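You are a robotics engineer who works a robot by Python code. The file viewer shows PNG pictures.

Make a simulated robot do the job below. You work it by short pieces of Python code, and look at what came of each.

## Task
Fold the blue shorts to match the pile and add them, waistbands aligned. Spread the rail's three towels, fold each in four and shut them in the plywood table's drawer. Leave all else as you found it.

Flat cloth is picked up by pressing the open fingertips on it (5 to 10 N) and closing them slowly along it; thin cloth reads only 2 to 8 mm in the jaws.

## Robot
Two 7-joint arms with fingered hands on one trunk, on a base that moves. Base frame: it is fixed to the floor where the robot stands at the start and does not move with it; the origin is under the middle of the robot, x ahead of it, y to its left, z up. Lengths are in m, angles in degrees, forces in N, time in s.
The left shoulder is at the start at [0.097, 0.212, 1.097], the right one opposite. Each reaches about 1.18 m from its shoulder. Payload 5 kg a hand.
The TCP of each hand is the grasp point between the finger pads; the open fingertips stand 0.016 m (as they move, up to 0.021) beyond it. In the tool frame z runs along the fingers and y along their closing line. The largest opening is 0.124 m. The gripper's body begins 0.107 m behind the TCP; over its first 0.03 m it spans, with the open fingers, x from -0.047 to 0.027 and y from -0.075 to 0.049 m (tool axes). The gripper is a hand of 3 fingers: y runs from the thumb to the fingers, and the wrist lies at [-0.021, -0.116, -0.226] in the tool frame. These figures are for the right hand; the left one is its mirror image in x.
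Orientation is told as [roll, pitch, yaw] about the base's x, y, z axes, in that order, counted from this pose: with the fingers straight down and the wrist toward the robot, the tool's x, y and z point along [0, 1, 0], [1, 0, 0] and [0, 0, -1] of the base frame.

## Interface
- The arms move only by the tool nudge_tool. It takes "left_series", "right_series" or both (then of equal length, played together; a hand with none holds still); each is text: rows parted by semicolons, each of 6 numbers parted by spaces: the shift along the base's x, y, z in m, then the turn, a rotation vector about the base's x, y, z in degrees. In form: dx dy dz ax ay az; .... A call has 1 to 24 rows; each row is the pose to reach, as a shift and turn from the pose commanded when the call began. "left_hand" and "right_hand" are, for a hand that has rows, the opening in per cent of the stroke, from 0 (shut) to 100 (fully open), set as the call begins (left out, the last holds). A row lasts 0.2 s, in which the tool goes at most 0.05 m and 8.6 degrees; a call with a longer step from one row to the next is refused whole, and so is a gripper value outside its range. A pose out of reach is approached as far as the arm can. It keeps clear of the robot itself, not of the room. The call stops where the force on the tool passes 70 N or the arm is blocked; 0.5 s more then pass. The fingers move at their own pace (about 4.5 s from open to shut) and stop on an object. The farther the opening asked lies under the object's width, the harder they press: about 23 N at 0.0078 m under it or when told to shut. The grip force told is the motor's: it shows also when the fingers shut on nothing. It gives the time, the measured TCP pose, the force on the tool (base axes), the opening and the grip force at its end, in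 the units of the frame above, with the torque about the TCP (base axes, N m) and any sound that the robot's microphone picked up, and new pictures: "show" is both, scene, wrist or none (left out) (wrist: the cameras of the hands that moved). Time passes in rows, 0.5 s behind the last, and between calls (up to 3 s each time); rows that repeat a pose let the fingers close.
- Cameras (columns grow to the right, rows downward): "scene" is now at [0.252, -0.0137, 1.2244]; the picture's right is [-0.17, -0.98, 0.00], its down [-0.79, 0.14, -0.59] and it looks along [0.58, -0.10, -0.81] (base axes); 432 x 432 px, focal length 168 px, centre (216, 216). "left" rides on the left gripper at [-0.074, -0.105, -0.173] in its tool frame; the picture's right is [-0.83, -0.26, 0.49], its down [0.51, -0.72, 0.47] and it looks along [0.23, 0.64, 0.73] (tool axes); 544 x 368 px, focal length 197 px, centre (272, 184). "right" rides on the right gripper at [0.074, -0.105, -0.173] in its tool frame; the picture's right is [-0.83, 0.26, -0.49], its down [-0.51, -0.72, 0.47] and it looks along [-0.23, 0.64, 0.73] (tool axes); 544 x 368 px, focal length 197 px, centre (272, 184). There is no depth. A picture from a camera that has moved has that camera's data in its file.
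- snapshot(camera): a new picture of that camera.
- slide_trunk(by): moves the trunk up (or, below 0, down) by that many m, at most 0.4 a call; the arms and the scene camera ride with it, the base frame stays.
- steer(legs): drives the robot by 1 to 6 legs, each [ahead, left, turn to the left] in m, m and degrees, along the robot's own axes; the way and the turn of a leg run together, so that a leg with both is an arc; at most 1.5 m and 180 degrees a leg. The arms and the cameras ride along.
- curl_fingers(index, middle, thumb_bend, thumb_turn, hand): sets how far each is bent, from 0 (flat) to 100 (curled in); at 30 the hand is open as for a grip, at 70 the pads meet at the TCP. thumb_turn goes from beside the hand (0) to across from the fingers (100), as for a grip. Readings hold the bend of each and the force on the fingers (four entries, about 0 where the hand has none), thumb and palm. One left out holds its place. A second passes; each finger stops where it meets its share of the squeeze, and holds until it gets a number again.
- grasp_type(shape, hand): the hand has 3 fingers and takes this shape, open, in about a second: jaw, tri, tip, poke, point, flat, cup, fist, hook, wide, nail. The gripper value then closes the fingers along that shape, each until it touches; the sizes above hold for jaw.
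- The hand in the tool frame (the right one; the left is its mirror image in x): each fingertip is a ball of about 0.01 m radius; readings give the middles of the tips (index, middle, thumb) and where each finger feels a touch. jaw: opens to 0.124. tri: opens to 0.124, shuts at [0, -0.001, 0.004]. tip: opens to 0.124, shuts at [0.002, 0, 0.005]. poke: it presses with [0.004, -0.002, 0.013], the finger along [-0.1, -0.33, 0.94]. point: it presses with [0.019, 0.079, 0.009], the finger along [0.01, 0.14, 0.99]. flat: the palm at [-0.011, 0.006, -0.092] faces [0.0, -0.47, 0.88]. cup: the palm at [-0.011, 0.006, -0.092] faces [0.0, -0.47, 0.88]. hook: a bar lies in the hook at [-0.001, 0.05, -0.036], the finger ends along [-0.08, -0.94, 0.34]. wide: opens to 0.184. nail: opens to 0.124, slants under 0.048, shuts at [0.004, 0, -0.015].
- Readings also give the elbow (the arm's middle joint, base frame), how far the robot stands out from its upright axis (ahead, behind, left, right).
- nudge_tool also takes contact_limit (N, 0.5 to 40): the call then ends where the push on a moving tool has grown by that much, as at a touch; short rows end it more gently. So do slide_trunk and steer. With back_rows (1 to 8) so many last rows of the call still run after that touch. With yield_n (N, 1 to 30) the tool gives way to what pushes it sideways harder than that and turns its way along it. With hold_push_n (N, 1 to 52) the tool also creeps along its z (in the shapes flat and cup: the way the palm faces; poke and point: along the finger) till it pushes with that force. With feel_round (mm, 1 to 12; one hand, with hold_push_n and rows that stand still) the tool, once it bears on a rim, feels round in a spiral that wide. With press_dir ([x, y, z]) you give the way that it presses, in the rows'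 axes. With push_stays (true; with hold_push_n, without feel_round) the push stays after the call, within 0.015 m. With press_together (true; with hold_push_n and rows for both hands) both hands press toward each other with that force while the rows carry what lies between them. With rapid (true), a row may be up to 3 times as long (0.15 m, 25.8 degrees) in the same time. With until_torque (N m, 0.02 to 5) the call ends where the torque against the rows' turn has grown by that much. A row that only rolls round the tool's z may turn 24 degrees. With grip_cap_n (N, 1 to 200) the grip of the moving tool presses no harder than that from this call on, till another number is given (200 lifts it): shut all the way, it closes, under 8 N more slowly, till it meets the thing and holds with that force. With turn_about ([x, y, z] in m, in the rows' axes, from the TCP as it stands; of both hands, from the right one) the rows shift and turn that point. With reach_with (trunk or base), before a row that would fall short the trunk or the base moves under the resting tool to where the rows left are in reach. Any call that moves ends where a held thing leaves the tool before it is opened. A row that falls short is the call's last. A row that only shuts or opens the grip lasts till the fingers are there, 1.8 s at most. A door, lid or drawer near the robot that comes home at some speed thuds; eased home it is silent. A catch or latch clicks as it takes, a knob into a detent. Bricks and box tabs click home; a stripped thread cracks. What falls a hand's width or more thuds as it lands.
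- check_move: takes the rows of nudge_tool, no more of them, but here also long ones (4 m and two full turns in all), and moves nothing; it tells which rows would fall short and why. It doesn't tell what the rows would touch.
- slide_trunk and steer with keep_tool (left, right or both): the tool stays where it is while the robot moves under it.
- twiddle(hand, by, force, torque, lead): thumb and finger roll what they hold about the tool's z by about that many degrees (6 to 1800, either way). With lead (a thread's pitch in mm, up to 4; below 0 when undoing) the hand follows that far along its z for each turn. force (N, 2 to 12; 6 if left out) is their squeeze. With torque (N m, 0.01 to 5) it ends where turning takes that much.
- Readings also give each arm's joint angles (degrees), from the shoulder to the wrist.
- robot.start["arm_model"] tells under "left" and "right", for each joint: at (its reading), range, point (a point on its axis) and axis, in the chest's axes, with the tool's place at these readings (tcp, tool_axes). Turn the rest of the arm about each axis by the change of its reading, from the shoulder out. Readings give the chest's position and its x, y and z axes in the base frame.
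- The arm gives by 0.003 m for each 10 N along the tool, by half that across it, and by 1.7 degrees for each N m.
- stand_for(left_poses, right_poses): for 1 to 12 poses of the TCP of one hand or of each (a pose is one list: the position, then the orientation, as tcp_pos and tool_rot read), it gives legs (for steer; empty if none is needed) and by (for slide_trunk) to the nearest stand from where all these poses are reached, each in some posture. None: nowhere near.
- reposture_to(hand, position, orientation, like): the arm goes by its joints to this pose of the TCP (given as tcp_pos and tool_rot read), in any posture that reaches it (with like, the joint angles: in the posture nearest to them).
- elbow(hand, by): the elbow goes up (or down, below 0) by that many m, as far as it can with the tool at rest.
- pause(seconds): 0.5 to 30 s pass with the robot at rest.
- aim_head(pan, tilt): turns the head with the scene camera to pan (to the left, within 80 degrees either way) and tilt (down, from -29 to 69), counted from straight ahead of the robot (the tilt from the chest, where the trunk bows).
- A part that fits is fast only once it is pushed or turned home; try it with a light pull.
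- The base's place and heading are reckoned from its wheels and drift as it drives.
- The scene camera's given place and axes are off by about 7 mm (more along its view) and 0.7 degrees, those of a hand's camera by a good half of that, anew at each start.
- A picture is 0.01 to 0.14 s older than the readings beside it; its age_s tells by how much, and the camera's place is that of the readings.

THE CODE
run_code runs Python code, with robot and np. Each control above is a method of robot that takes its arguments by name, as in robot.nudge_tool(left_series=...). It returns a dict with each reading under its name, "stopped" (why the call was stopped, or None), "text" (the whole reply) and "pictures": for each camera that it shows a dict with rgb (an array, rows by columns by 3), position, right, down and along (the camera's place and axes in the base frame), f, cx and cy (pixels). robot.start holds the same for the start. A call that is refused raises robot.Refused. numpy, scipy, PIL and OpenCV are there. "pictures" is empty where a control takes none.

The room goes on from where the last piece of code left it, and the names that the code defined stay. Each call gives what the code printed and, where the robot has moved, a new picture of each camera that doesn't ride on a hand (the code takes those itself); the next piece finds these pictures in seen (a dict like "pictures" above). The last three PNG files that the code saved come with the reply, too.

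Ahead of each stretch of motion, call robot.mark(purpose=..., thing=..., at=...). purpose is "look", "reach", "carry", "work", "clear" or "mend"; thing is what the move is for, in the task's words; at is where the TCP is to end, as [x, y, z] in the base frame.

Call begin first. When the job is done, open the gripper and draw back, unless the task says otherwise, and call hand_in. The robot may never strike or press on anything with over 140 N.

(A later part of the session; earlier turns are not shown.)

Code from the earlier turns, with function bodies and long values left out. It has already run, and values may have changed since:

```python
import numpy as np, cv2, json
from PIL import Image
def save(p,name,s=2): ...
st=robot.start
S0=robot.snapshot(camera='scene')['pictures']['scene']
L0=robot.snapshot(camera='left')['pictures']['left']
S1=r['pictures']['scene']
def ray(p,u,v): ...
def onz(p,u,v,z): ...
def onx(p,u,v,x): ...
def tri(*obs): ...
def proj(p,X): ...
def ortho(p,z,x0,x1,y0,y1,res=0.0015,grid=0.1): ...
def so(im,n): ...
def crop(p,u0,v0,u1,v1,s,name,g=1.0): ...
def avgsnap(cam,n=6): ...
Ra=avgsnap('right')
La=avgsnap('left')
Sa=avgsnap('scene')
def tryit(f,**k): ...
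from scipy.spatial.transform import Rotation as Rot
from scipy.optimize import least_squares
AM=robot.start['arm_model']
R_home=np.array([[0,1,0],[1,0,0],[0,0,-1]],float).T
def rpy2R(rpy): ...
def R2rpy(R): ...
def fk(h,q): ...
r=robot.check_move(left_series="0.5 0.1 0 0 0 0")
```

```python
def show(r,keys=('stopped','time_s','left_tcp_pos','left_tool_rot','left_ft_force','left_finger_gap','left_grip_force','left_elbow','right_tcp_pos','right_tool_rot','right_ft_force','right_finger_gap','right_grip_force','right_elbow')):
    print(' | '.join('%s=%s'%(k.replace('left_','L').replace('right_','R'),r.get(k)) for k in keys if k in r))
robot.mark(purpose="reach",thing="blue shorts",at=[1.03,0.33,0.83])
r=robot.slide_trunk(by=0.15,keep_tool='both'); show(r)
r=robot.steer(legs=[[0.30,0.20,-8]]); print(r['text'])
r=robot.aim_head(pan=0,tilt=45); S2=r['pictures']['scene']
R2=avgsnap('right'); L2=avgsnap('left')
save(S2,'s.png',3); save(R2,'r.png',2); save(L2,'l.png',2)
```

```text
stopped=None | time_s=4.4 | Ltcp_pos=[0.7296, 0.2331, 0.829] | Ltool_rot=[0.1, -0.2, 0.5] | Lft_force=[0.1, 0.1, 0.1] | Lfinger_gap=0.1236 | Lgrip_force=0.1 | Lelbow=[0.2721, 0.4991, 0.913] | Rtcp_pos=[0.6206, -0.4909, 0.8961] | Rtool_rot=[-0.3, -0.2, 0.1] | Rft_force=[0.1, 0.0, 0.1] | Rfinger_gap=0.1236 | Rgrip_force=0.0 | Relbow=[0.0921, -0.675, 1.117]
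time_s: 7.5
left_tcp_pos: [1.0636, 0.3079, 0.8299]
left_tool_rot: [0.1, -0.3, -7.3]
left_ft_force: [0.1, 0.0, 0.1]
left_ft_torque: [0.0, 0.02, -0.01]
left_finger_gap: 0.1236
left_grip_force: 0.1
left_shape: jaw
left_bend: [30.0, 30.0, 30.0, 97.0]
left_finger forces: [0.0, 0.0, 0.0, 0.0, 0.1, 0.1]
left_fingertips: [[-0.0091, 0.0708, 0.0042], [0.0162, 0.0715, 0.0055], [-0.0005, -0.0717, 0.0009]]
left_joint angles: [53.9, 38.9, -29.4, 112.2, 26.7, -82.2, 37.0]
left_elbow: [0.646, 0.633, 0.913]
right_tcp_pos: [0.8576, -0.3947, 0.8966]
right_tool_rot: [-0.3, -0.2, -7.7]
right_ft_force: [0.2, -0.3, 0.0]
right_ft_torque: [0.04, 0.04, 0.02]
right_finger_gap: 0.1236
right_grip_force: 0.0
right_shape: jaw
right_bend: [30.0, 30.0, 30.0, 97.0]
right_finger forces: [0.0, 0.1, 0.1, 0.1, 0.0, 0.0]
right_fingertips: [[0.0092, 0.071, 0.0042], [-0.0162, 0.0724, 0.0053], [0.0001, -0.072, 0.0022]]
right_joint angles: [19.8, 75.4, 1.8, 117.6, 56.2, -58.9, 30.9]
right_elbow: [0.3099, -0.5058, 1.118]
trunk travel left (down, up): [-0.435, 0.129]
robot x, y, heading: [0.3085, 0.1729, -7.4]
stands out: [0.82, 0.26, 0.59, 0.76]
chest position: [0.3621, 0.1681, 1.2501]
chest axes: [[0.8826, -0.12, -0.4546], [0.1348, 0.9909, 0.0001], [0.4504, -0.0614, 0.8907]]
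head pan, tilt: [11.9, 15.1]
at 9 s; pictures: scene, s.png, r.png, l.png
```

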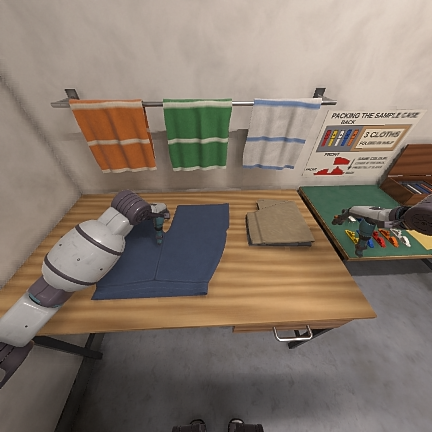

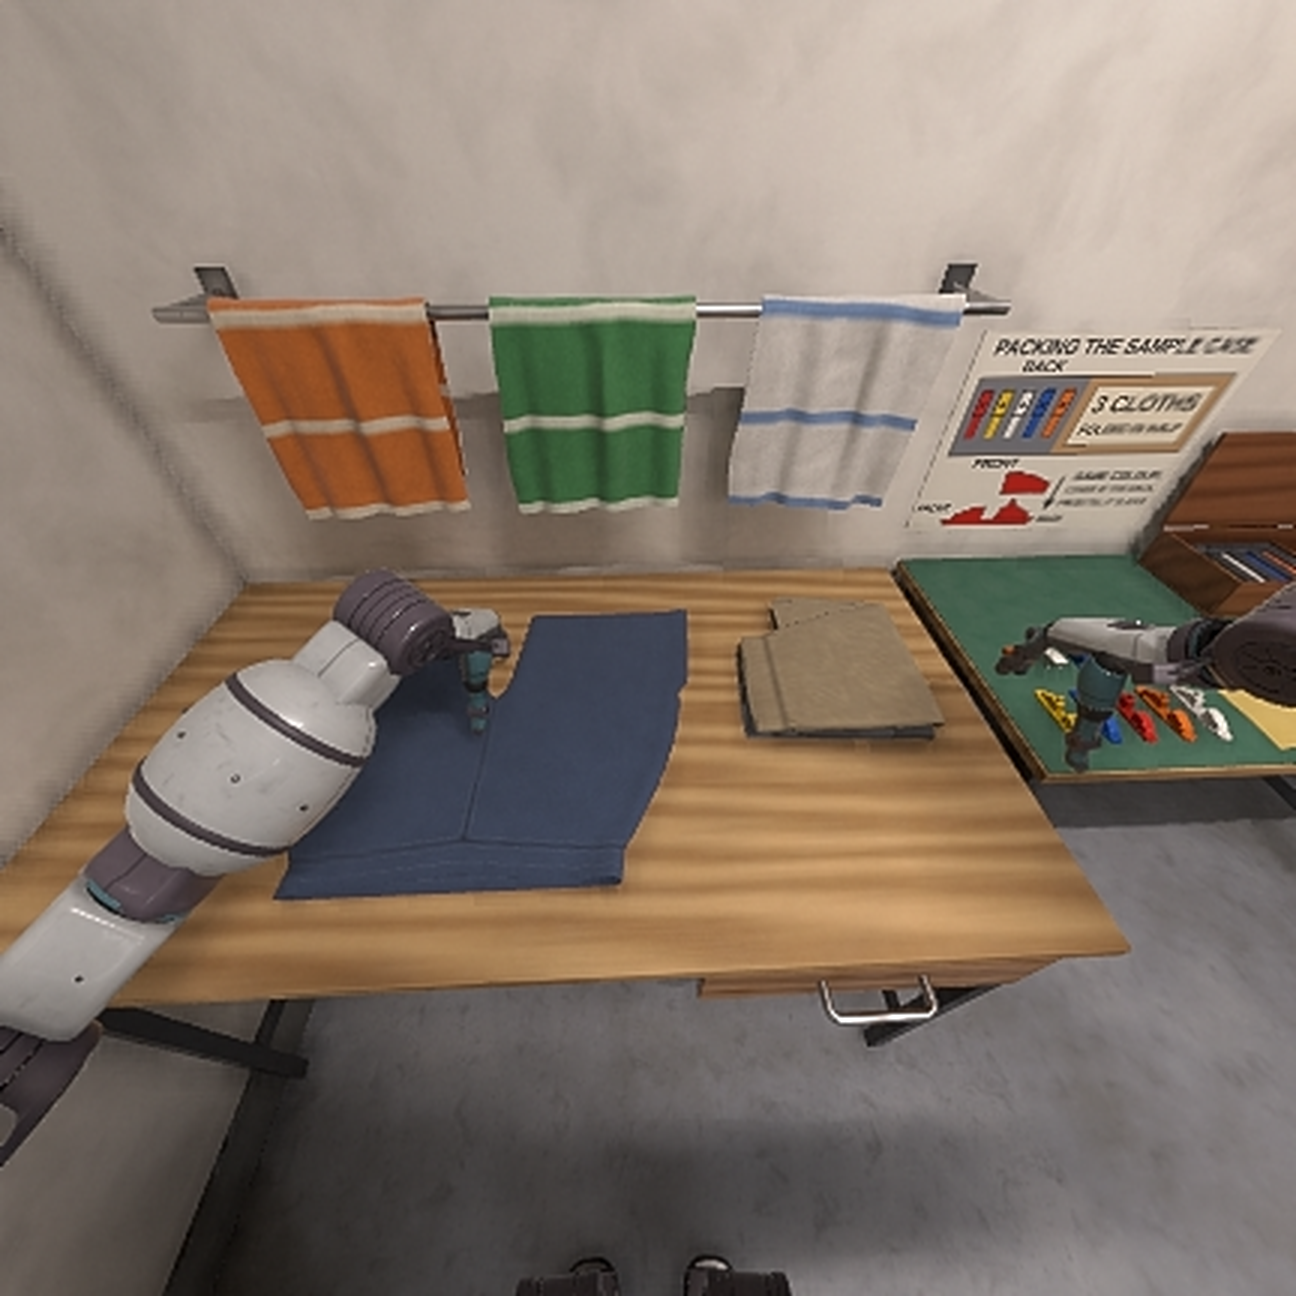

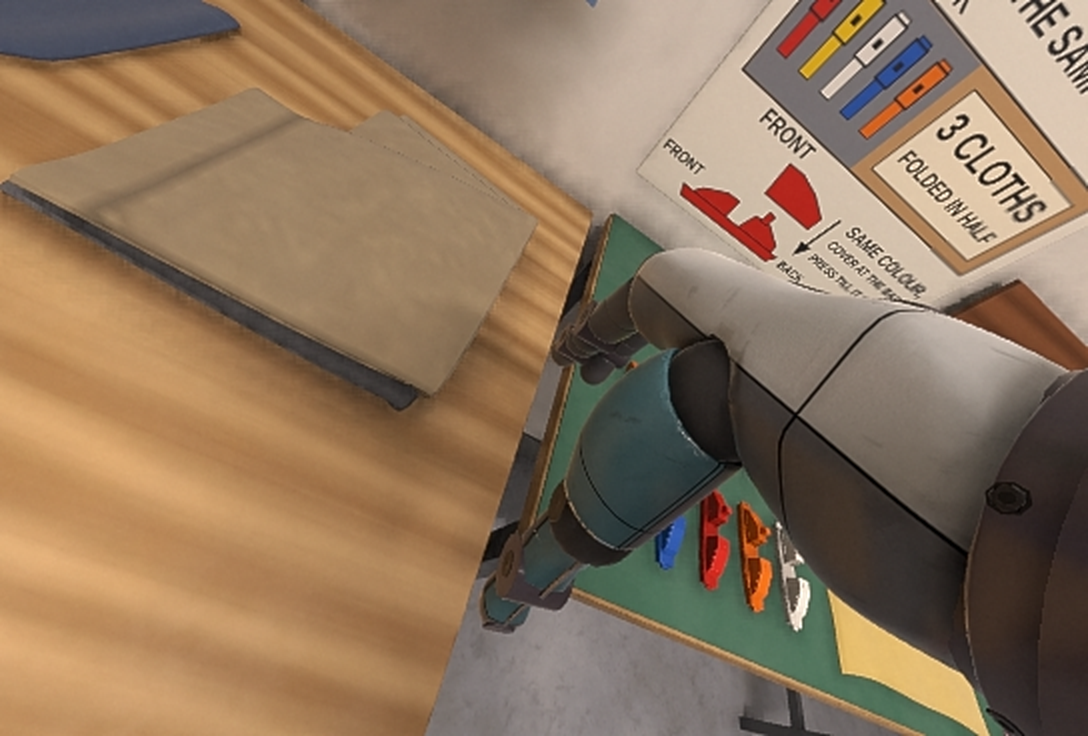

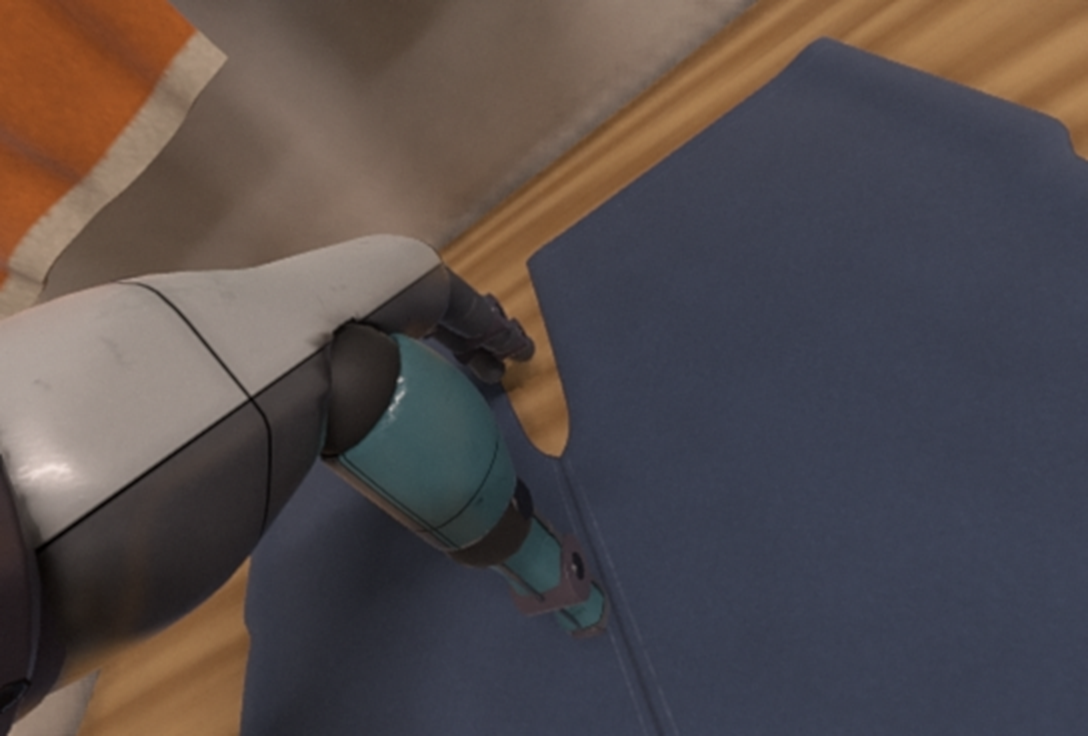

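```python
S2=avgsnap('scene')
crop(R2,0,30,280,215,4.5,'a.png',0.7)
crop(S2,235,190,325,255,12,'b.png',0.7)
so(np.vstack([ortho(S2,0.78,0.55,1.45,-0.5,0.9,0.0012)]),'c.png')
print('rail L',tri((S2,155/3,314/3),(S1,476/3,535/3)),'rail R',tri((S2,1010/3,308/3),(S1,1025/3,538/3)))
print('orange BR',tri((S2,469/3,508/3),(L2,228/2,58/2),(L0,277/2,22/2),(S0,298/3,223/3)))
print('green BL',tri((S2,521/3,515/3),(S0,354/3,232/3),(S1,640/3,667/3)),'BR',tri((S2,678/3,505/3),(S0,518/3,220/3),(S1,762/3,669/3)))
print('white BL',tri((S2,729/3,503/3),(S0,574/3,222/3),(S1,803/3,676/3)),'BR',tri((S2,881/3,505/3),(S0,732/3,224/3),(S1,947/3,690/3)))
print('pile FR',tri((S2,944/3,723/3),(R2,430/2,395/2)),'pile back R',tri((S2,882/3,604/3),(R2,537/2,223/2)))
print('pile waist far',tri((S2,744/3,637/3),(R2,257/2,87/2)),'pile waist near',tri((S2,754/3,729/3),(R2,8/2,178/2)))
print('table BR',tri((S2,891/3,570/3),(R2,590/2,209/2)))
print('hem R outer',tri((S2,686/3,611/3),(L2,825/2,37/2),(R2,241/2,30/2)))
print('hem R inner',tri((S2,534/3,617/3),(L2,528/2,262/2)))
```

```text
rail L (array([1.3647, 0.6633, 1.2369]), [0.0043, 0.0043]) rail R (array([ 1.2035, -0.3978,  1.2474]), [0.0001, 0.0001])
orange BR (array([1.2291, 0.3121, 1.0107]), [0.005, 0.0041, 0.0031, 0.0045])
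green BL (array([1.2431, 0.2457, 0.9856]), [0.002, 0.0055, 0.0074]) BR (array([1.221 , 0.0044, 0.9985]), [0.0015, 0.0053, 0.0068])
white BL (array([ 1.2281, -0.0763,  0.9901]), [0.0021, 0.004, 0.0045]) BR (array([ 1.1974, -0.3154,  0.9872]), [0.0008, 0.0036, 0.0033])
pile FR (array([ 0.9114, -0.3373,  0.8001]), [0.0031, 0.0031]) pile back R (array([ 1.1818, -0.3778,  0.7979]), [0.0057, 0.0057])
pile waist far (array([ 1.1258, -0.1   ,  0.8029]), [0.0056, 0.0056]) pile waist near (array([ 0.9432, -0.065 ,  0.7923]), [0.0031, 0.0031])
table BR (array([ 1.2769, -0.4437,  0.7996]), [0.0067, 0.0067])
hem R outer (array([ 1.233 , -0.0255,  0.7854]), [0.0122, 0.0129, 0.0043])
hem R inner (array([1.1588, 0.2495, 0.8574]), [0.0054, 0.0054])
at 9 s; pictures: a.png, b.png, c.png
```

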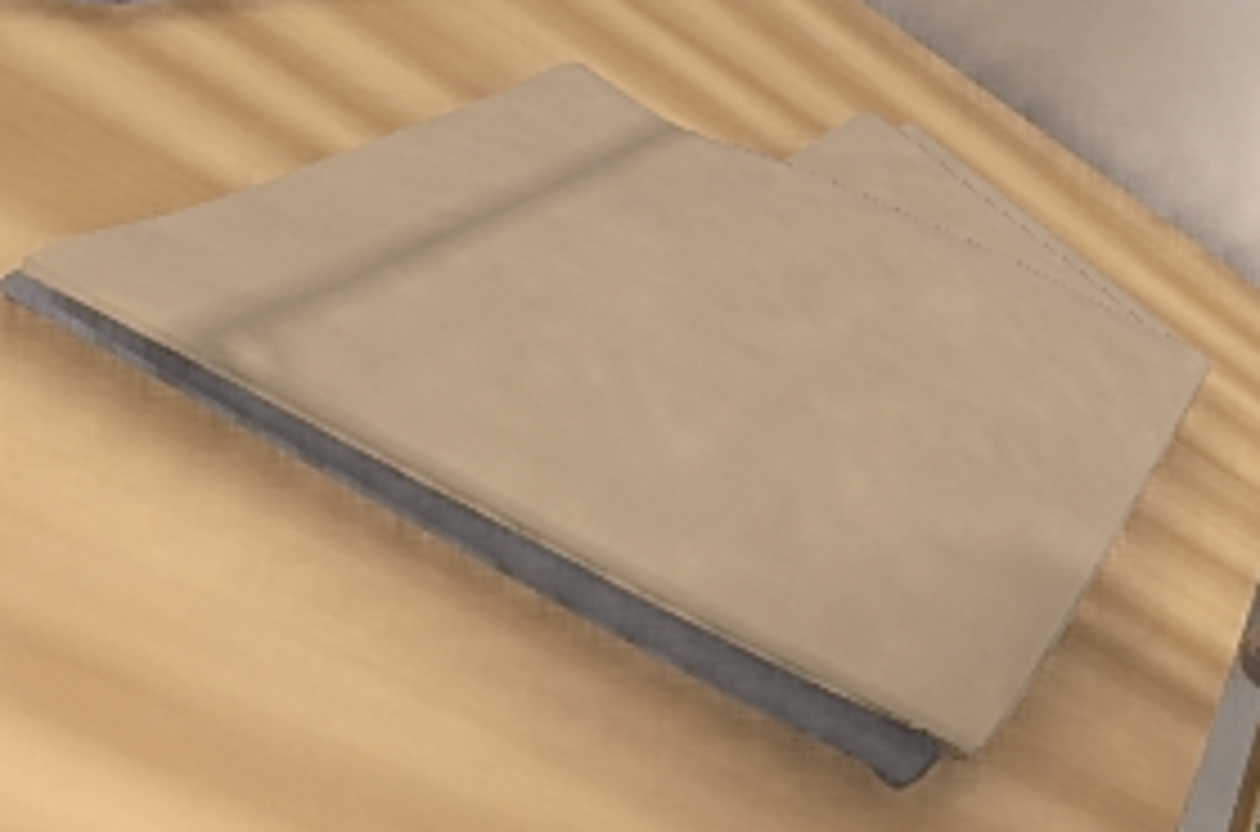

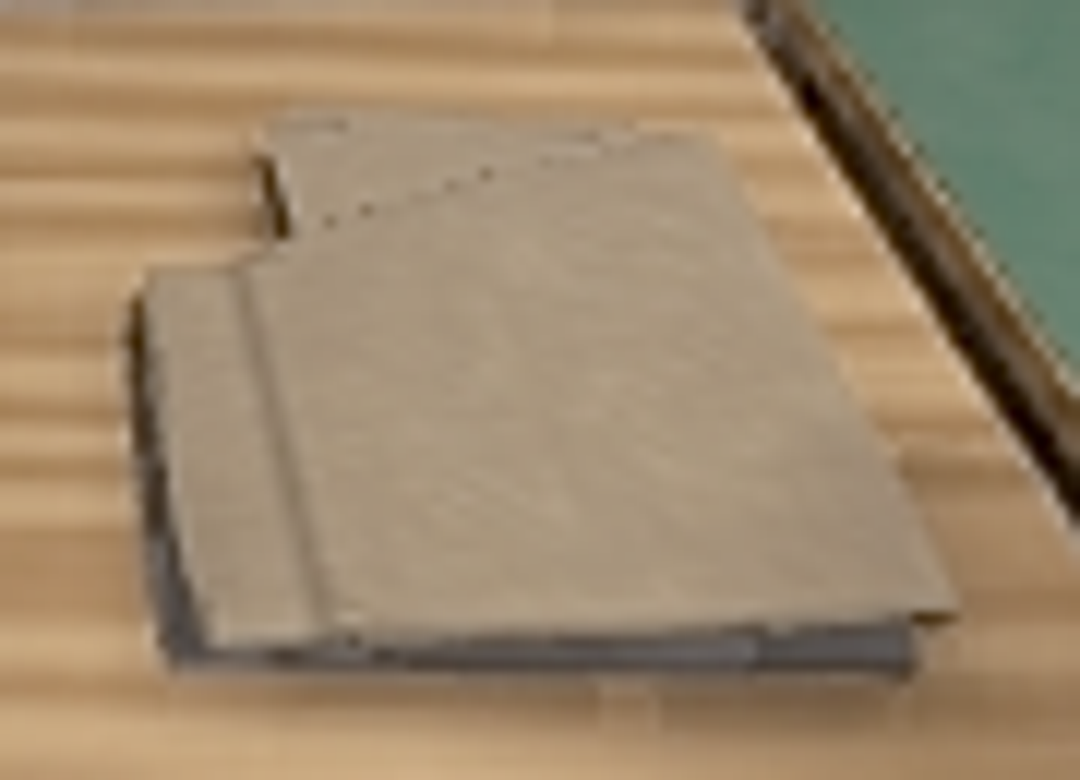

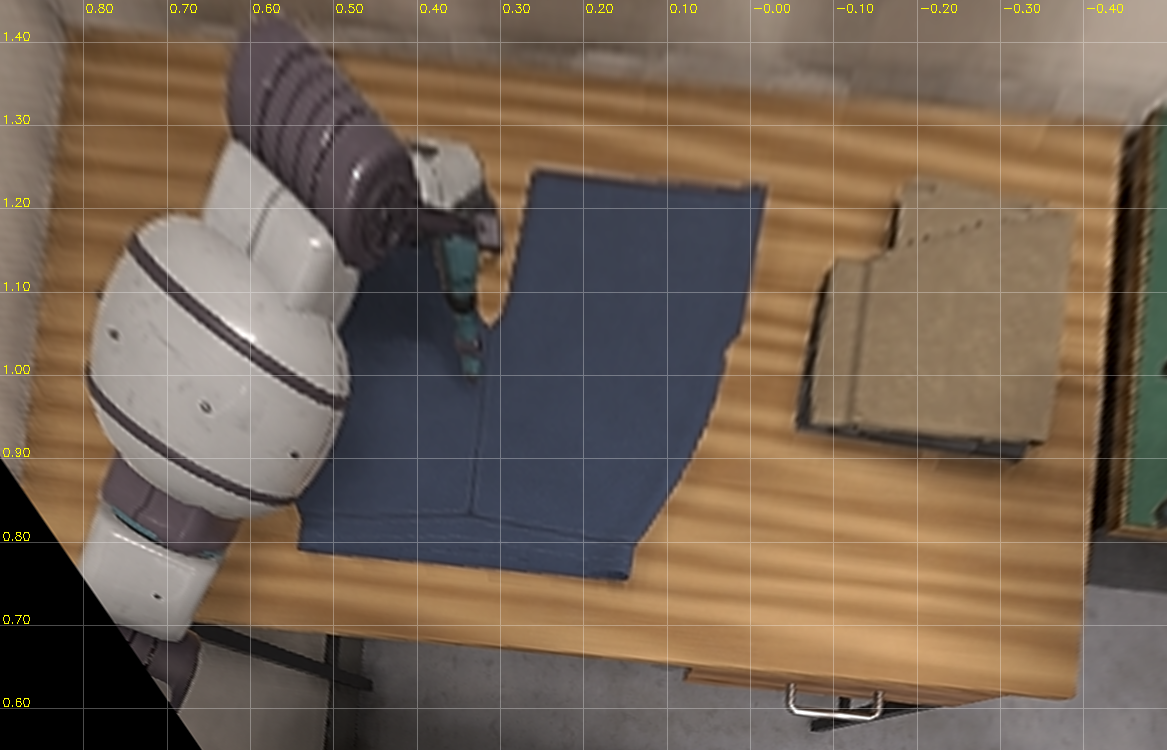

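```python
from scipy.spatial.transform import Slerp, RotationSpline
from scipy.interpolate import PchipInterpolator, CubicSpline
LAST={'r':r}
def Rz(d): return Rot.from_euler('z',d,degrees=True).as_matrix()
def Rx(d): return Rot.from_euler('x',d,degrees=True).as_matrix()
def Ry(d): return Rot.from_euler('y',d,degrees=True).as_matrix()
def ori(yaw=0,pitch=0,roll=0):
    "pitch>0: fingers point forward; roll>0: fingers point left (wrist to the right); both in the yawed frame"
    return Rz(yaw)@Rx(roll)@Ry(-pitch)@R_home
def chest_for(bx,by,hd,ref=None):
    ref=ref or LAST['r']; x,y,h=ref['robot x, y, heading']
    c=np.array(ref['chest position']); C=np.array(ref['chest axes']).T
    D=Rz(hd-h); return D@(c-np.array([x,y,0]))+np.array([bx,by,0]), D@C
def ik(h,p,R,c,C,q0,w=0.02):
    lo,hi=np.array(AM[h]['range']).T; pc=C.T@(np.array(p)-c); Rc=C.T@R; q0=np.clip(q0,lo+1,hi-1)
    def f(q):
        a,B,_=fk(h,q); return np.r_[(a-pc)*1000,Rot.from_matrix(B@Rc.T).as_rotvec()*200,(q-q0)*w]
    s=least_squares(f,q0,bounds=(lo,hi),max_nfev=60)
    a,B,pts=fk(h,s.x); return s.x,np.linalg.norm(s.fun[:6]),pts@C.T+c
def segd(a,b,c,d):
    t=np.linspace(0,1,15)[:,None]; P=a+(b-a)*t; Q=c+(d-c)*t
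    return np.linalg.norm(P[:,None]-Q[None],axis=-1).min()
def armd(pl,tl,pr,tr):
    L=[pl[1],pl[3],pl[5],np.array(tl)];Rr=[pr[1],pr[3],pr[5],np.array(tr)]
    return min(segd(L[i],L[i+1],Rr[j],Rr[j+1]) for i in range(3) for j in range(3))
W0=np.array([0.775,0.343,0]); ea=Rz(-5.7)[:,0]; eb=Rz(-5.7)[:,1]; ez=np.array([0,0,1.])
def sh(a,b,z): return W0+a*ea+b*eb+z*ez
def test(stand,PL,PR):
    c,C=chest_for(*stand); ql=np.array(LAST['r']['left_joint angles']); qr=np.array([50,45,-20,105,30,-80,30.])
    print('stand',stand)
    for (pl,Rl),(pr,Rr) in zip(PL,PR):
        ql,el,a=ik('left',pl,Rl,c,C,ql); qr,er,b=ik('right',pr,Rr,c,C,qr)
        print('  err %.0f %.0f'%(el,er),'Lel',a[3].round(2),'Rel',b[3].round(2),'d %.2f'%armd(a,pl,b,pr),ql.round(0),qr.round(0))
near=[(sh(.04,-.18,.795),ori(-6)),(sh(.04,0,.9),ori(-6,0,-15)),(sh(.04,.19,.81),ori(-6,0,-40))]
far=[(sh(.43,-.29,.795),ori(-6)),(sh(.43,0,.96),ori(-6,20,-15)),(sh(.43,.30,.81),ori(-6,10,-40))]
for s in [(0.31,0.173,-7.4),(0.38,0.22,15),(0.40,0.26,25)]: test(s,near,far)
for s in [(0.31,0.173,-7.4),(0.31,0.25,-25)]: test(s,far,near)
def pose6(p,R): return [round(float(x),4) for x in list(p)+list(R2rpy(R))]
q=tryit(robot.stand_for,left_poses=[pose6(*x) for x in near],right_poses=[pose6(*x) for x in far]); print(q['text'])
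```

```text
stand (0.31, 0.173, -7.4)
  err 0 0 Lel [0.55 0.57 0.82] Rel [ 0.67 -0.19  0.92] d 0.30 [  39.   29.  -47.  138.   -1. -102.   54.] [ 70.  15. -40.  83.  16. -77.  35.]
  err 18 0 Lel [0.45 0.71 0.9 ] Rel [0.77 0.01 1.  ] d 0.24 [ 20.  44.   2. 144.  44. -85.  43.] [ 84.  -9. -57.  74. -10. -86.  45.]
  err 0 158 Lel [0.32 0.63 0.84] Rel [0.77 0.12 1.07] d 0.24 [  5.  27.  36. 118.  77. -77.   4.] [ 93. -23. -90.  47.   8. -63.  60.]
stand (0.38, 0.22, 15)
  err 0 0 Lel [0.53 0.54 0.79] Rel [ 0.71 -0.25  0.91] d 0.30 [  44.   11.  -69.  132.   -9. -104.   47.] [ 42.  44. -15. 108.  23. -80.  43.]
  err 12 0 Lel [0.5  0.72 0.86] Rel [ 0.86 -0.01  0.92] d 0.24 [ 47.  33. -39. 144.  33. -93.  48.] [  70.   19.  -42.  106.  -12. -102.   42.]
  err 0 18 Lel [0.31 0.7  0.84] Rel [0.84 0.35 1.1 ] d 0.24 [ 19.  33.   2. 123.  71. -72.  11.] [ 97. -23. -89.  21.  18. -85.  57.]
stand (0.4, 0.26, 25)
  err 0 0 Lel [0.52 0.53 0.78] Rel [ 0.69 -0.22  0.91] d 0.24 [  44.    2.  -78.  127.  -11. -103.   45.] [ 20.  45.  12. 115.  25. -79.  39.]
  err 0 0 Lel [0.48 0.65 0.81] Rel [0.85 0.02 0.88] d 0.22 [  45.   16.  -47.  143.   22. -100.   40.] [  56.   26.  -24.  118.  -16. -104.   35.]
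  err 0 0 Lel [0.33 0.67 0.8 ] Rel [0.87 0.35 0.97] d 0.20 [ 27.  23.  -9. 124.  63. -79.  11.] [  79.   -8.  -43.   49.  -31. -100.   42.]
stand (0.31, 0.173, -7.4)
  err 0 0 Lel [0.77 0.36 0.92] Rel [ 0.47 -0.17  0.79] d 0.17 [ 72.   7. -44.  78.  10. -79.  43.] [  41.   16.  -52.  132.   -9. -105.   50.]
  err 0 0 Lel [0.69 0.6  0.92] Rel [0.48 0.15 0.82] d 0.16 [ 60.  34. -20. 104.  27. -65.  37.] [  37.  -23.  -55.  113.  -48. -115.   21.]
  err 0 67 Lel [0.68 0.61 0.92] Rel [0.74 0.13 1.01] d 0.09 [ 58.  34.  11.  59.  72. -66. -14.] [  85.  -23.  -95.   80.   22. -115.   75.]
stand (0.31, 0.25, -25)
  err 0 0 Lel [0.82 0.4  0.92] Rel [ 0.4  -0.11  0.8 ] d 0.21 [ 68.  19. -37.  84.  10. -84.  50.] [ 45.  13. -57. 128.  -1. -98.  41.]
  err 0 0 Lel [0.73 0.65 0.92] Rel [ 0.73 -0.05  1.09] d 0.18 [ 44.  43.  -3. 113.  23. -69.  45.] [  99.  -10.  -95.  114.   37. -115.   89.]
  err 0 82 Lel [0.67 0.65 0.88] Rel [0.55 0.15 0.86] d 0.06 [ 36.  37.  35.  75.  70. -66.  -5.] [  53.  -23.  -90.   91.  -27. -110.   42.]
legs: [[0.3, 0.375, 0.0]]
by: 0.1
at 9 s; pictures: scene
```

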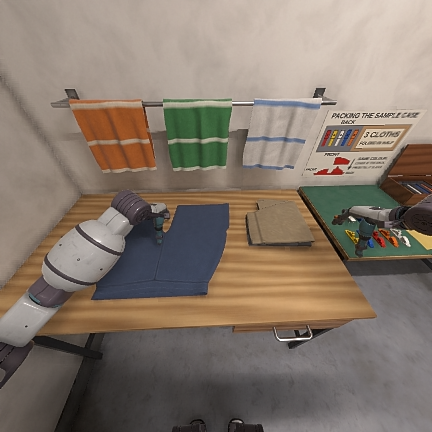

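```python
CMD={}
def sync(r,hands=('left','right')):
    LAST['r']=r
    for h in hands: CMD[h]=(np.array(r[h+'_tcp_pos'],float),rpy2R(r[h+'_tool_rot']))
sync(LAST['r'])
def rows_of(h,poses):
    p0,R0=CMD[h]
    return '; '.join(' '.join('%.4f'%v for v in np.array(p)-p0)+' '+' '.join('%.2f'%v for v in Rot.from_matrix(R@R0.T).as_rotvec(degrees=True)) for p,R in poses)
def virt(poses,stand,dz=0):
    "poses as seen from another stand, mapped to the present one"
    x,y,hd=LAST['r']['robot x, y, heading']; D=Rz(hd-stand[2])
    return [(D@(np.array(p)-np.array([stand[0]-0.19*dz*np.cos(np.radians(stand[2])),stand[1]-0.19*dz*np.sin(np.radians(stand[2])),dz]))+np.array([x,y,0]),D@R) for p,R in poses]
def chk(L=None,R=None):
    k={}
    if L: k['left_series']=rows_of('left',L)
    if R: k['right_series']=rows_of('right',R)
    q=tryit(robot.check_move,**k)
    if q: print('\n'.join(l for l in q['text'].split('\n') if 'fingertips' not in l))
near=[(sh(.04,-.18,.85),ori(-6)),(sh(.04,-.18,.795),ori(-6)),(sh(.04,-.1,.88),ori(-6,0,-5)),(sh(.04,0,.9),ori(-6,0,-15)),(sh(.04,.1,.87),ori(-6,0,-30)),(sh(.04,.19,.81),ori(-6,0,-40))]
far=[(sh(.43,-.29,.85),ori(0)),(sh(.43,-.29,.795),ori(0)),(sh(.43,-.16,.92),ori(0,15,-5)),(sh(.43,0,.96),ori(0,20,-15)),(sh(.43,.16,.91),ori(0,15,-30)),(sh(.43,.30,.81),ori(0,10,-40))]
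for s,dz in [((0.40,0.26,25),0),((0.40,0.26,25),0.07),((0.38,0.26,20),0.07),((0.42,0.29,25),0.07),((0.36,0.3,15),0.0)]:
    print(s,dz); chk(virt(near,s,dz),virt(far,s,dz))
```

```text
(0.4, 0.26, 25) 0
every row is in reach
(0.4, 0.26, 25) 0.07
every row is in reach
(0.38, 0.26, 20) 0.07
every row is in reach
(0.42, 0.29, 25) 0.07
every row is in reach
(0.36, 0.3, 15) 0.0
every row is in reach
at 9 s; pictures: scene
```

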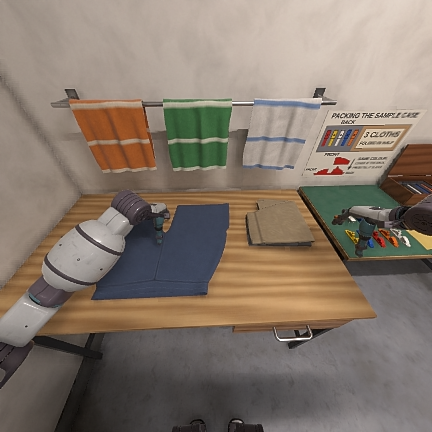

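```python
def spline(h,wps,n=None,vmax=0.045,wmax=7.5,ease=True):
    "rows through waypoints (pos,R) from the commanded pose; the same waypoint timing for all hands"
    pass
def plan(W,vmax=0.042,wmax=7.5,ease=True,nmin=1):
    # W: dict hand -> list of (p,R), equal lengths
    hs=list(W); K=len(W[hs[0]]); A={h:[CMD[h]]+[(np.array(p,float),R) for p,R in W[h]] for h in hs}
    seg=[max(max(np.linalg.norm(A[h][i+1][0]-A[h][i][0])/vmax,np.degrees(Rot.from_matrix(A[h][i+1][1]@A[h][i][1].T).magnitude())/wmax) for h in hs)+1e-3 for i in range(K)]
    t=np.r_[0,np.cumsum(seg)]; F={}
    for h in hs:
        P=np.array([a[0] for a in A[h]]); Rm=Rot.from_matrix(np.array([a[1] for a in A[h]]))
        F[h]=(PchipInterpolator(t,P),Slerp(t,Rm))
    n=max(nmin,int(np.ceil(t[-1])))
    while True:
        if ease and n>=4:
            w=np.ones(n); w[0]=0.55; w[-1]=0.4; w[-2]=0.75; s=np.cumsum(w)/w.sum()*t[-1]
        else: s=np.arange(1,n+1)/n*t[-1]
        s=np.minimum(s,t[-1]); out={h:list(zip(F[h][0](s),F[h][1](s).as_matrix())) for h in hs}; ok=True
        for h in hs:
            q=[CMD[h]]+out[h]
            for i in range(n):
                if np.linalg.norm(q[i+1][0]-q[i][0])>min(0.0495,vmax*1.17) or np.degrees(Rot.from_matrix(q[i+1][1]@q[i][1].T).magnitude())>min(8.5,wmax*1.13): ok=False
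        if ok: return out
        n+=1
def run(rows,lh=None,rh=None,quiet=False,**kw):
    hs=list(rows); n=len(rows[hs[0]]); i=0
    while i<n:
        m=n-i if n-i<=24 else min(24,(n-i+1)//2 if n-i<=48 else 24)
        k={h+'_series':rows_of(h,rows[h][i:i+m]) for h in hs}
        if i==0:
            if lh is not None: k['left_hand']=lh
            if rh is not None: k['right_hand']=rh
        r=robot.nudge_tool(**k,**kw); LAST['r']=r
        bad=r['stopped'] or 'short' in r['text']
        if bad or 'hold_push_n' in kw or 'yield_n' in kw: sync(r,hs)
        else:
            for h in hs: CMD[h]=rows[h][i+m-1]
        if bad: print('!!',r['stopped'],[l for l in r['text'].split('\n') if 'short' in l]); break
        i+=m
    if not quiet: show(r)
    extra=[l for l in r['text'].split('\n') if not any(l.startswith(s) for s in('left_','right_','time_s','trunk','robot x','stands','chest','head'))]
    if extra: print('>>',extra)
    return r
def go(L=None,R=None,lh=None,rh=None,vmax=0.042,wmax=7.5,ease=True,nmin=1,check=True,**kw):
    W={}
    if L: W['left']=L
    if R: W['right']=R
    rows=plan(W,vmax,wmax,ease,nmin)
    if check:
        n=len(next(iter(rows.values()))); idx=np.unique(np.linspace(0,n-1,min(n,24)).round().astype(int))
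        q=robot.check_move(**{h+'_series':rows_of(h,[rows[h][i] for i in idx]) for h in rows})
        if 'every row is in reach' not in q['text']:
            print('NOT MOVED:',q['text']); return None
    return run(rows,lh,rh,**kw)
def snap(cams=('scene','left','right'),n=3,s=(3,2,2)):
    out={}
    for c in cams:
        out[c]=avgsnap(c,n); save(out[c],c[0]+'.png',dict(zip(('scene','left','right'),s))[c])
    return out
pl=sh(.05,-.18,.84); pr=sh(.42,-.29,.84)
robot.mark(purpose="reach",thing="blue shorts",at=[float(v) for v in pr])
r=go(L=[(np.array([0.93,0.23,0.86]),ori(-6)),(pl,ori(-6))],R=[(np.array([1.02,-0.18,0.88]),ori(-3,3)),(pr,ori(0,5))],lh=48,rh=48)
print(r['left_fingertips'],r['right_fingertips'],r['left_bend'])
P=snap()
```

```text
stopped=None | time_s=11.9 | Ltcp_pos=[0.8067, 0.1589, 0.8404] | Ltool_rot=[-0.2, -0.1, -6.0] | Lft_force=[0.2, -0.1, 0.1] | Lfinger_gap=0.0592 | Lgrip_force=0.1 | Lelbow=[0.5941, 0.5601, 0.8389] | Rtcp_pos=[1.1646, 0.013, 0.8406] | Rtool_rot=[0.0, -4.9, 0.2] | Rft_force=[0.1, -0.1, -0.3] | Rfinger_gap=0.0588 | Rgrip_force=0.0 | Relbow=[0.667, -0.2281, 0.929]
>> ["left joints allow a turn about the tool's z of: [280.0, -10.0]", "right joints allow a turn about the tool's z of: [100.0, -160.0]"]
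[[-0.0079, 0.0392, 0.0055], [0.0154, 0.0401, 0.0047], [0.0007, -0.0413, 0.0037]] [[0.0085, 0.039, 0.005], [-0.015, 0.0391, 0.0052], [0.0001, -0.0409, 0.0046]] [51.0, 51.0, 51.0, 100.0]
at 12 s; pictures: scene, s.png, l.png, r.png
```

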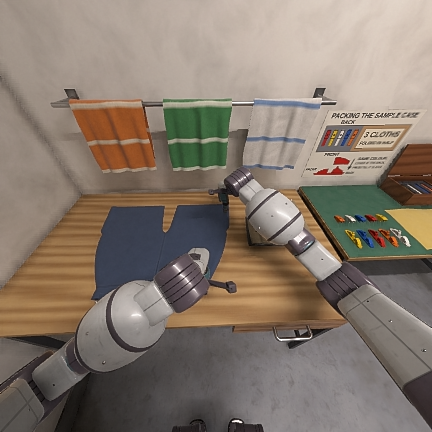

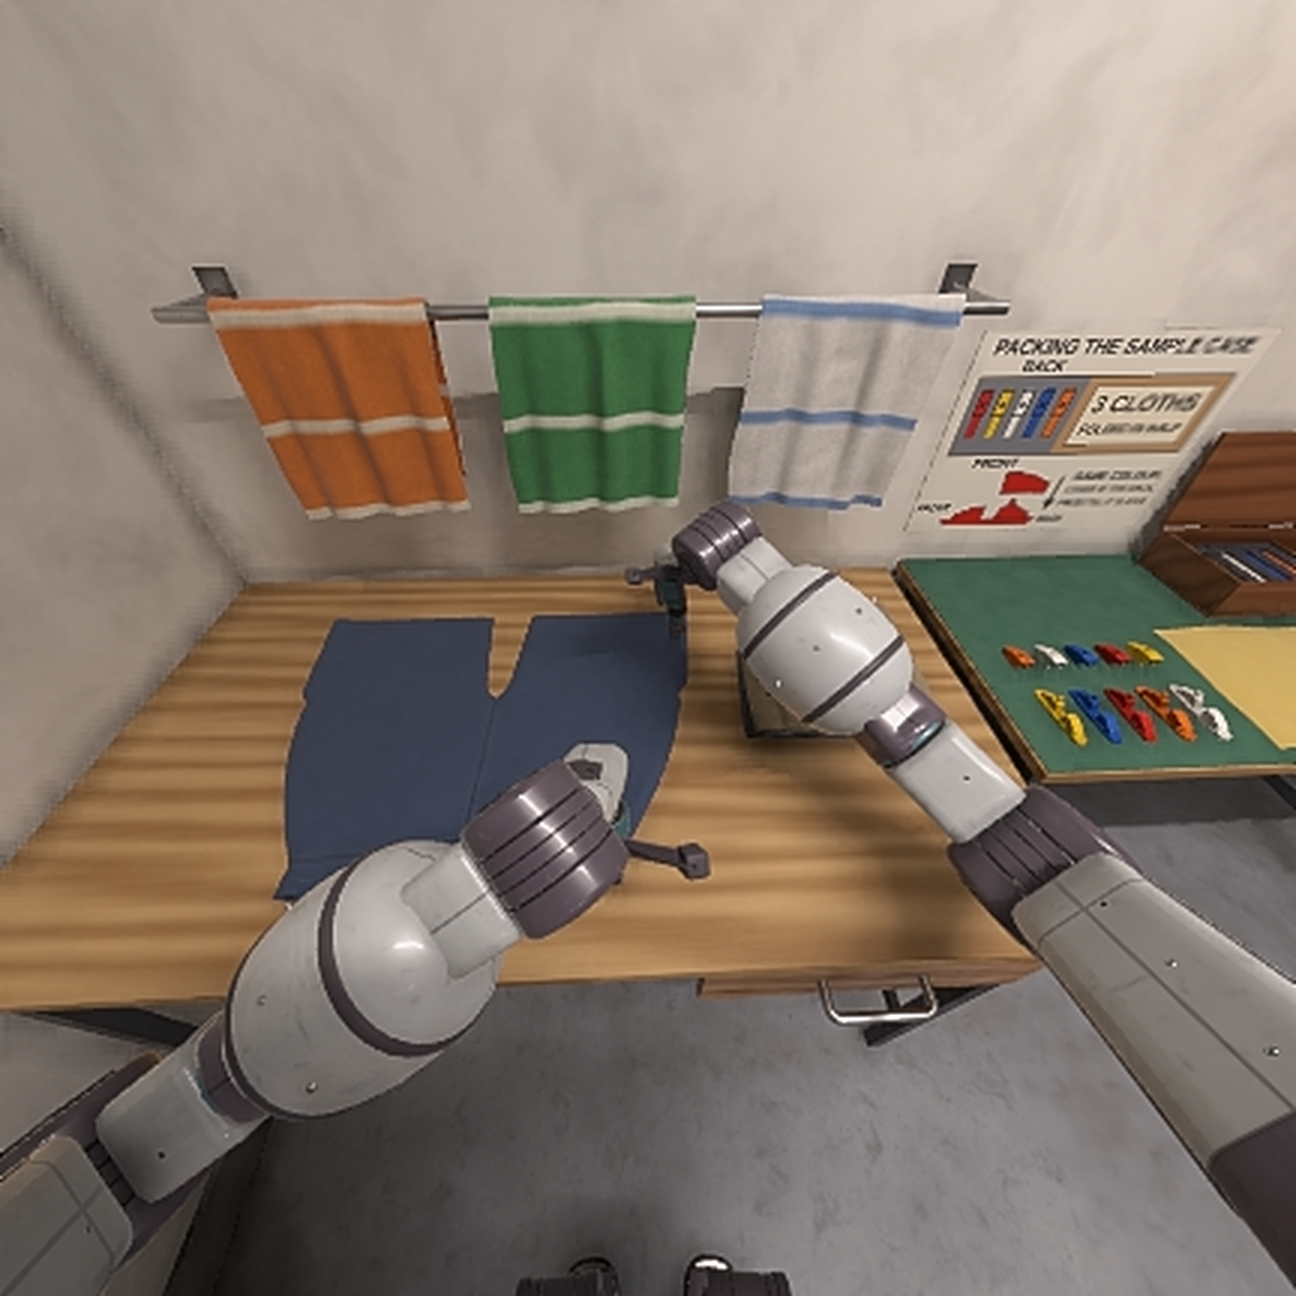

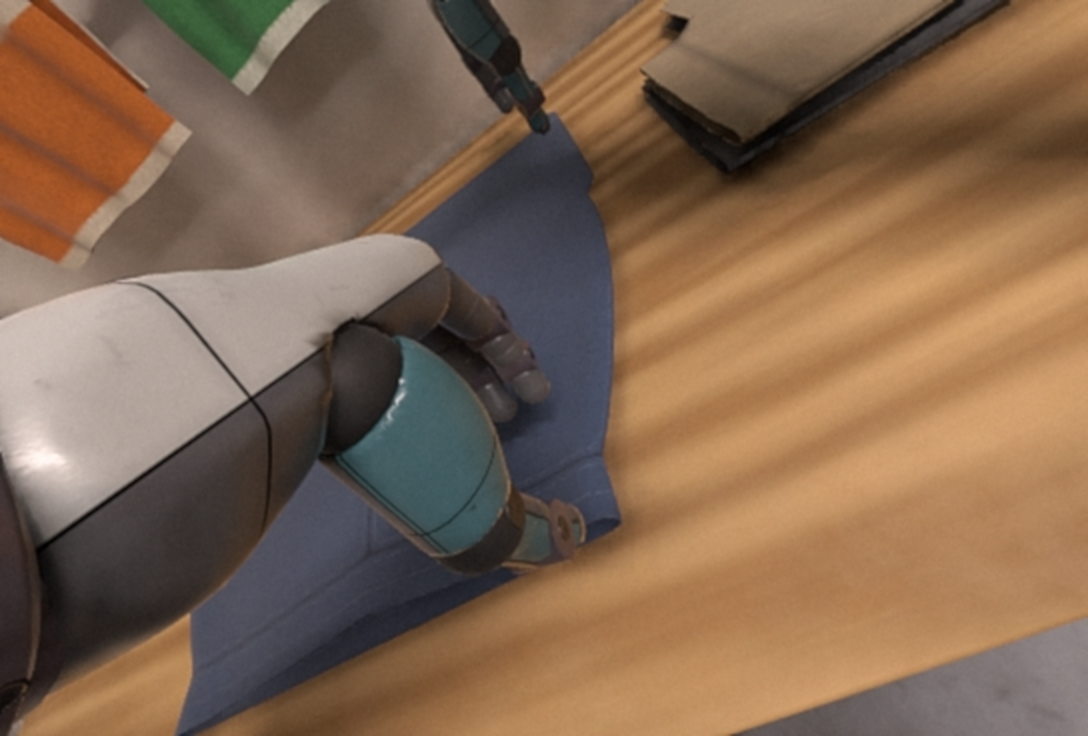

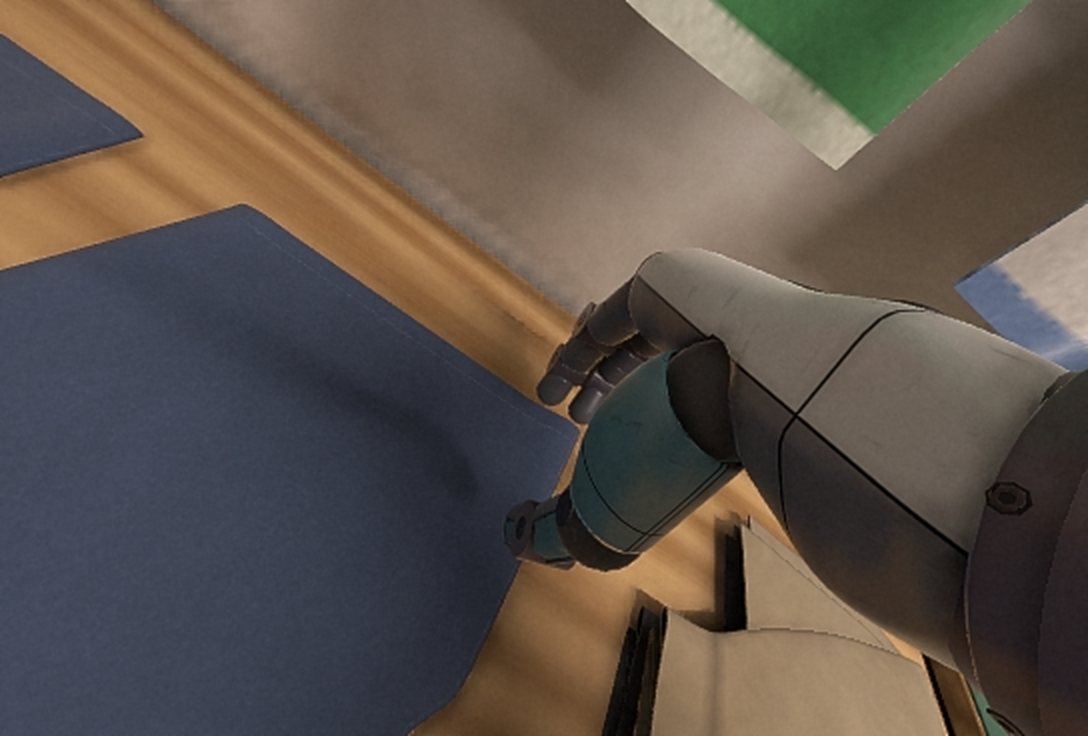

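```python
PA=P
r=robot.slide_trunk(by=0.06,keep_tool='both'); show(r)
r=robot.steer(legs=[[0.075,0.08,25]],keep_tool='both'); sync(r); print(r['text'])
r=robot.aim_head(pan=-15,tilt=50); LAST['r']=r
P=snap()
so(np.vstack([ortho(PA['scene'],0.78,0.65,1.35,-0.1,0.75,0.001),ortho(P['scene'],0.78,0.65,1.35,-0.1,0.75,0.001)]),'a.png')
so(np.hstack([ortho(P['left'],0.78,0.70,1.0,0.05,0.4,0.0006,0.05),ortho(P['right'],0.78,1.0,1.3,-0.1,0.35,0.0006,0.05)]),'b.png')
```

```text
stopped=None | time_s=13.7 | Ltcp_pos=[0.8063, 0.159, 0.8395] | Ltool_rot=[-0.1, 0.1, -6.0] | Lft_force=[0.1, 0.0, -0.2] | Lfinger_gap=0.0592 | Lgrip_force=0.0 | Lelbow=[0.5599, 0.5853, 0.9099] | Rtcp_pos=[1.1639, 0.0133, 0.8391] | Rtool_rot=[0.0, -5.0, 0.1] | Rft_force=[-0.1, -0.1, -0.2] | Rfinger_gap=0.0588 | Rgrip_force=0.1 | Relbow=[0.6441, -0.2171, 0.988]
time_s: 17.9
left_tcp_pos: [0.8065, 0.1582, 0.8395]
left_tool_rot: [0.1, 0.0, -6.3]
left_ft_force: [0.1, 0.0, 0.2]
left_ft_torque: [0.0, 0.03, -0.01]
left_finger_gap: 0.0592
left_grip_force: 0.0
left_shape: jaw
left_bend: [51.0, 51.0, 51.0, 100.0]
left_finger forces: [0.0, 0.1, 0.1, 0.0, 0.0, 0.0]
left_fingertips: [[-0.0079, 0.0392, 0.0055], [0.0154, 0.0401, 0.0047], [0.0007, -0.0413, 0.0037]]
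left_joint angles: [42.1, 6.8, -72.9, 123.5, -6.0, -100.0, 50.8]
left_elbow: [0.5369, 0.5549, 0.867]
right_tcp_pos: [1.1633, 0.0112, 0.8397]
right_tool_rot: [0.1, -5.2, 0.1]
right_ft_force: [-0.2, -0.2, -0.4]
right_ft_torque: [0.04, -0.06, 0.01]
right_finger_gap: 0.0588
right_grip_force: 0.1
right_shape: jaw
right_bend: [51.0, 51.0, 51.0, 100.0]
right_finger forces: [0.0, 0.0, 0.0, 0.0, 0.0, 0.0]
right_fingertips: [[0.0085, 0.039, 0.005], [-0.015, 0.0391, 0.0052], [0.0001, -0.0409, 0.0046]]
right_joint angles: [31.0, 59.6, -21.7, 107.6, 27.5, -61.4, 51.0]
right_elbow: [0.6839, -0.291, 1.0639]
trunk travel left (down, up): [-0.495, 0.068]
robot x, y, heading: [0.3764, 0.2579, 17.3]
stands out: [0.75, 0.26, 0.32, 0.71]
chest position: [0.4078, 0.2704, 1.3145]
chest axes: [[0.8967, 0.2761, -0.3459], [-0.2943, 0.9557, -0.0001], [0.3306, 0.1019, 0.9383]]
head pan, tilt: [0.1, 45.0]
at 19 s; pictures: scene, r.png, a.png, b.png
```

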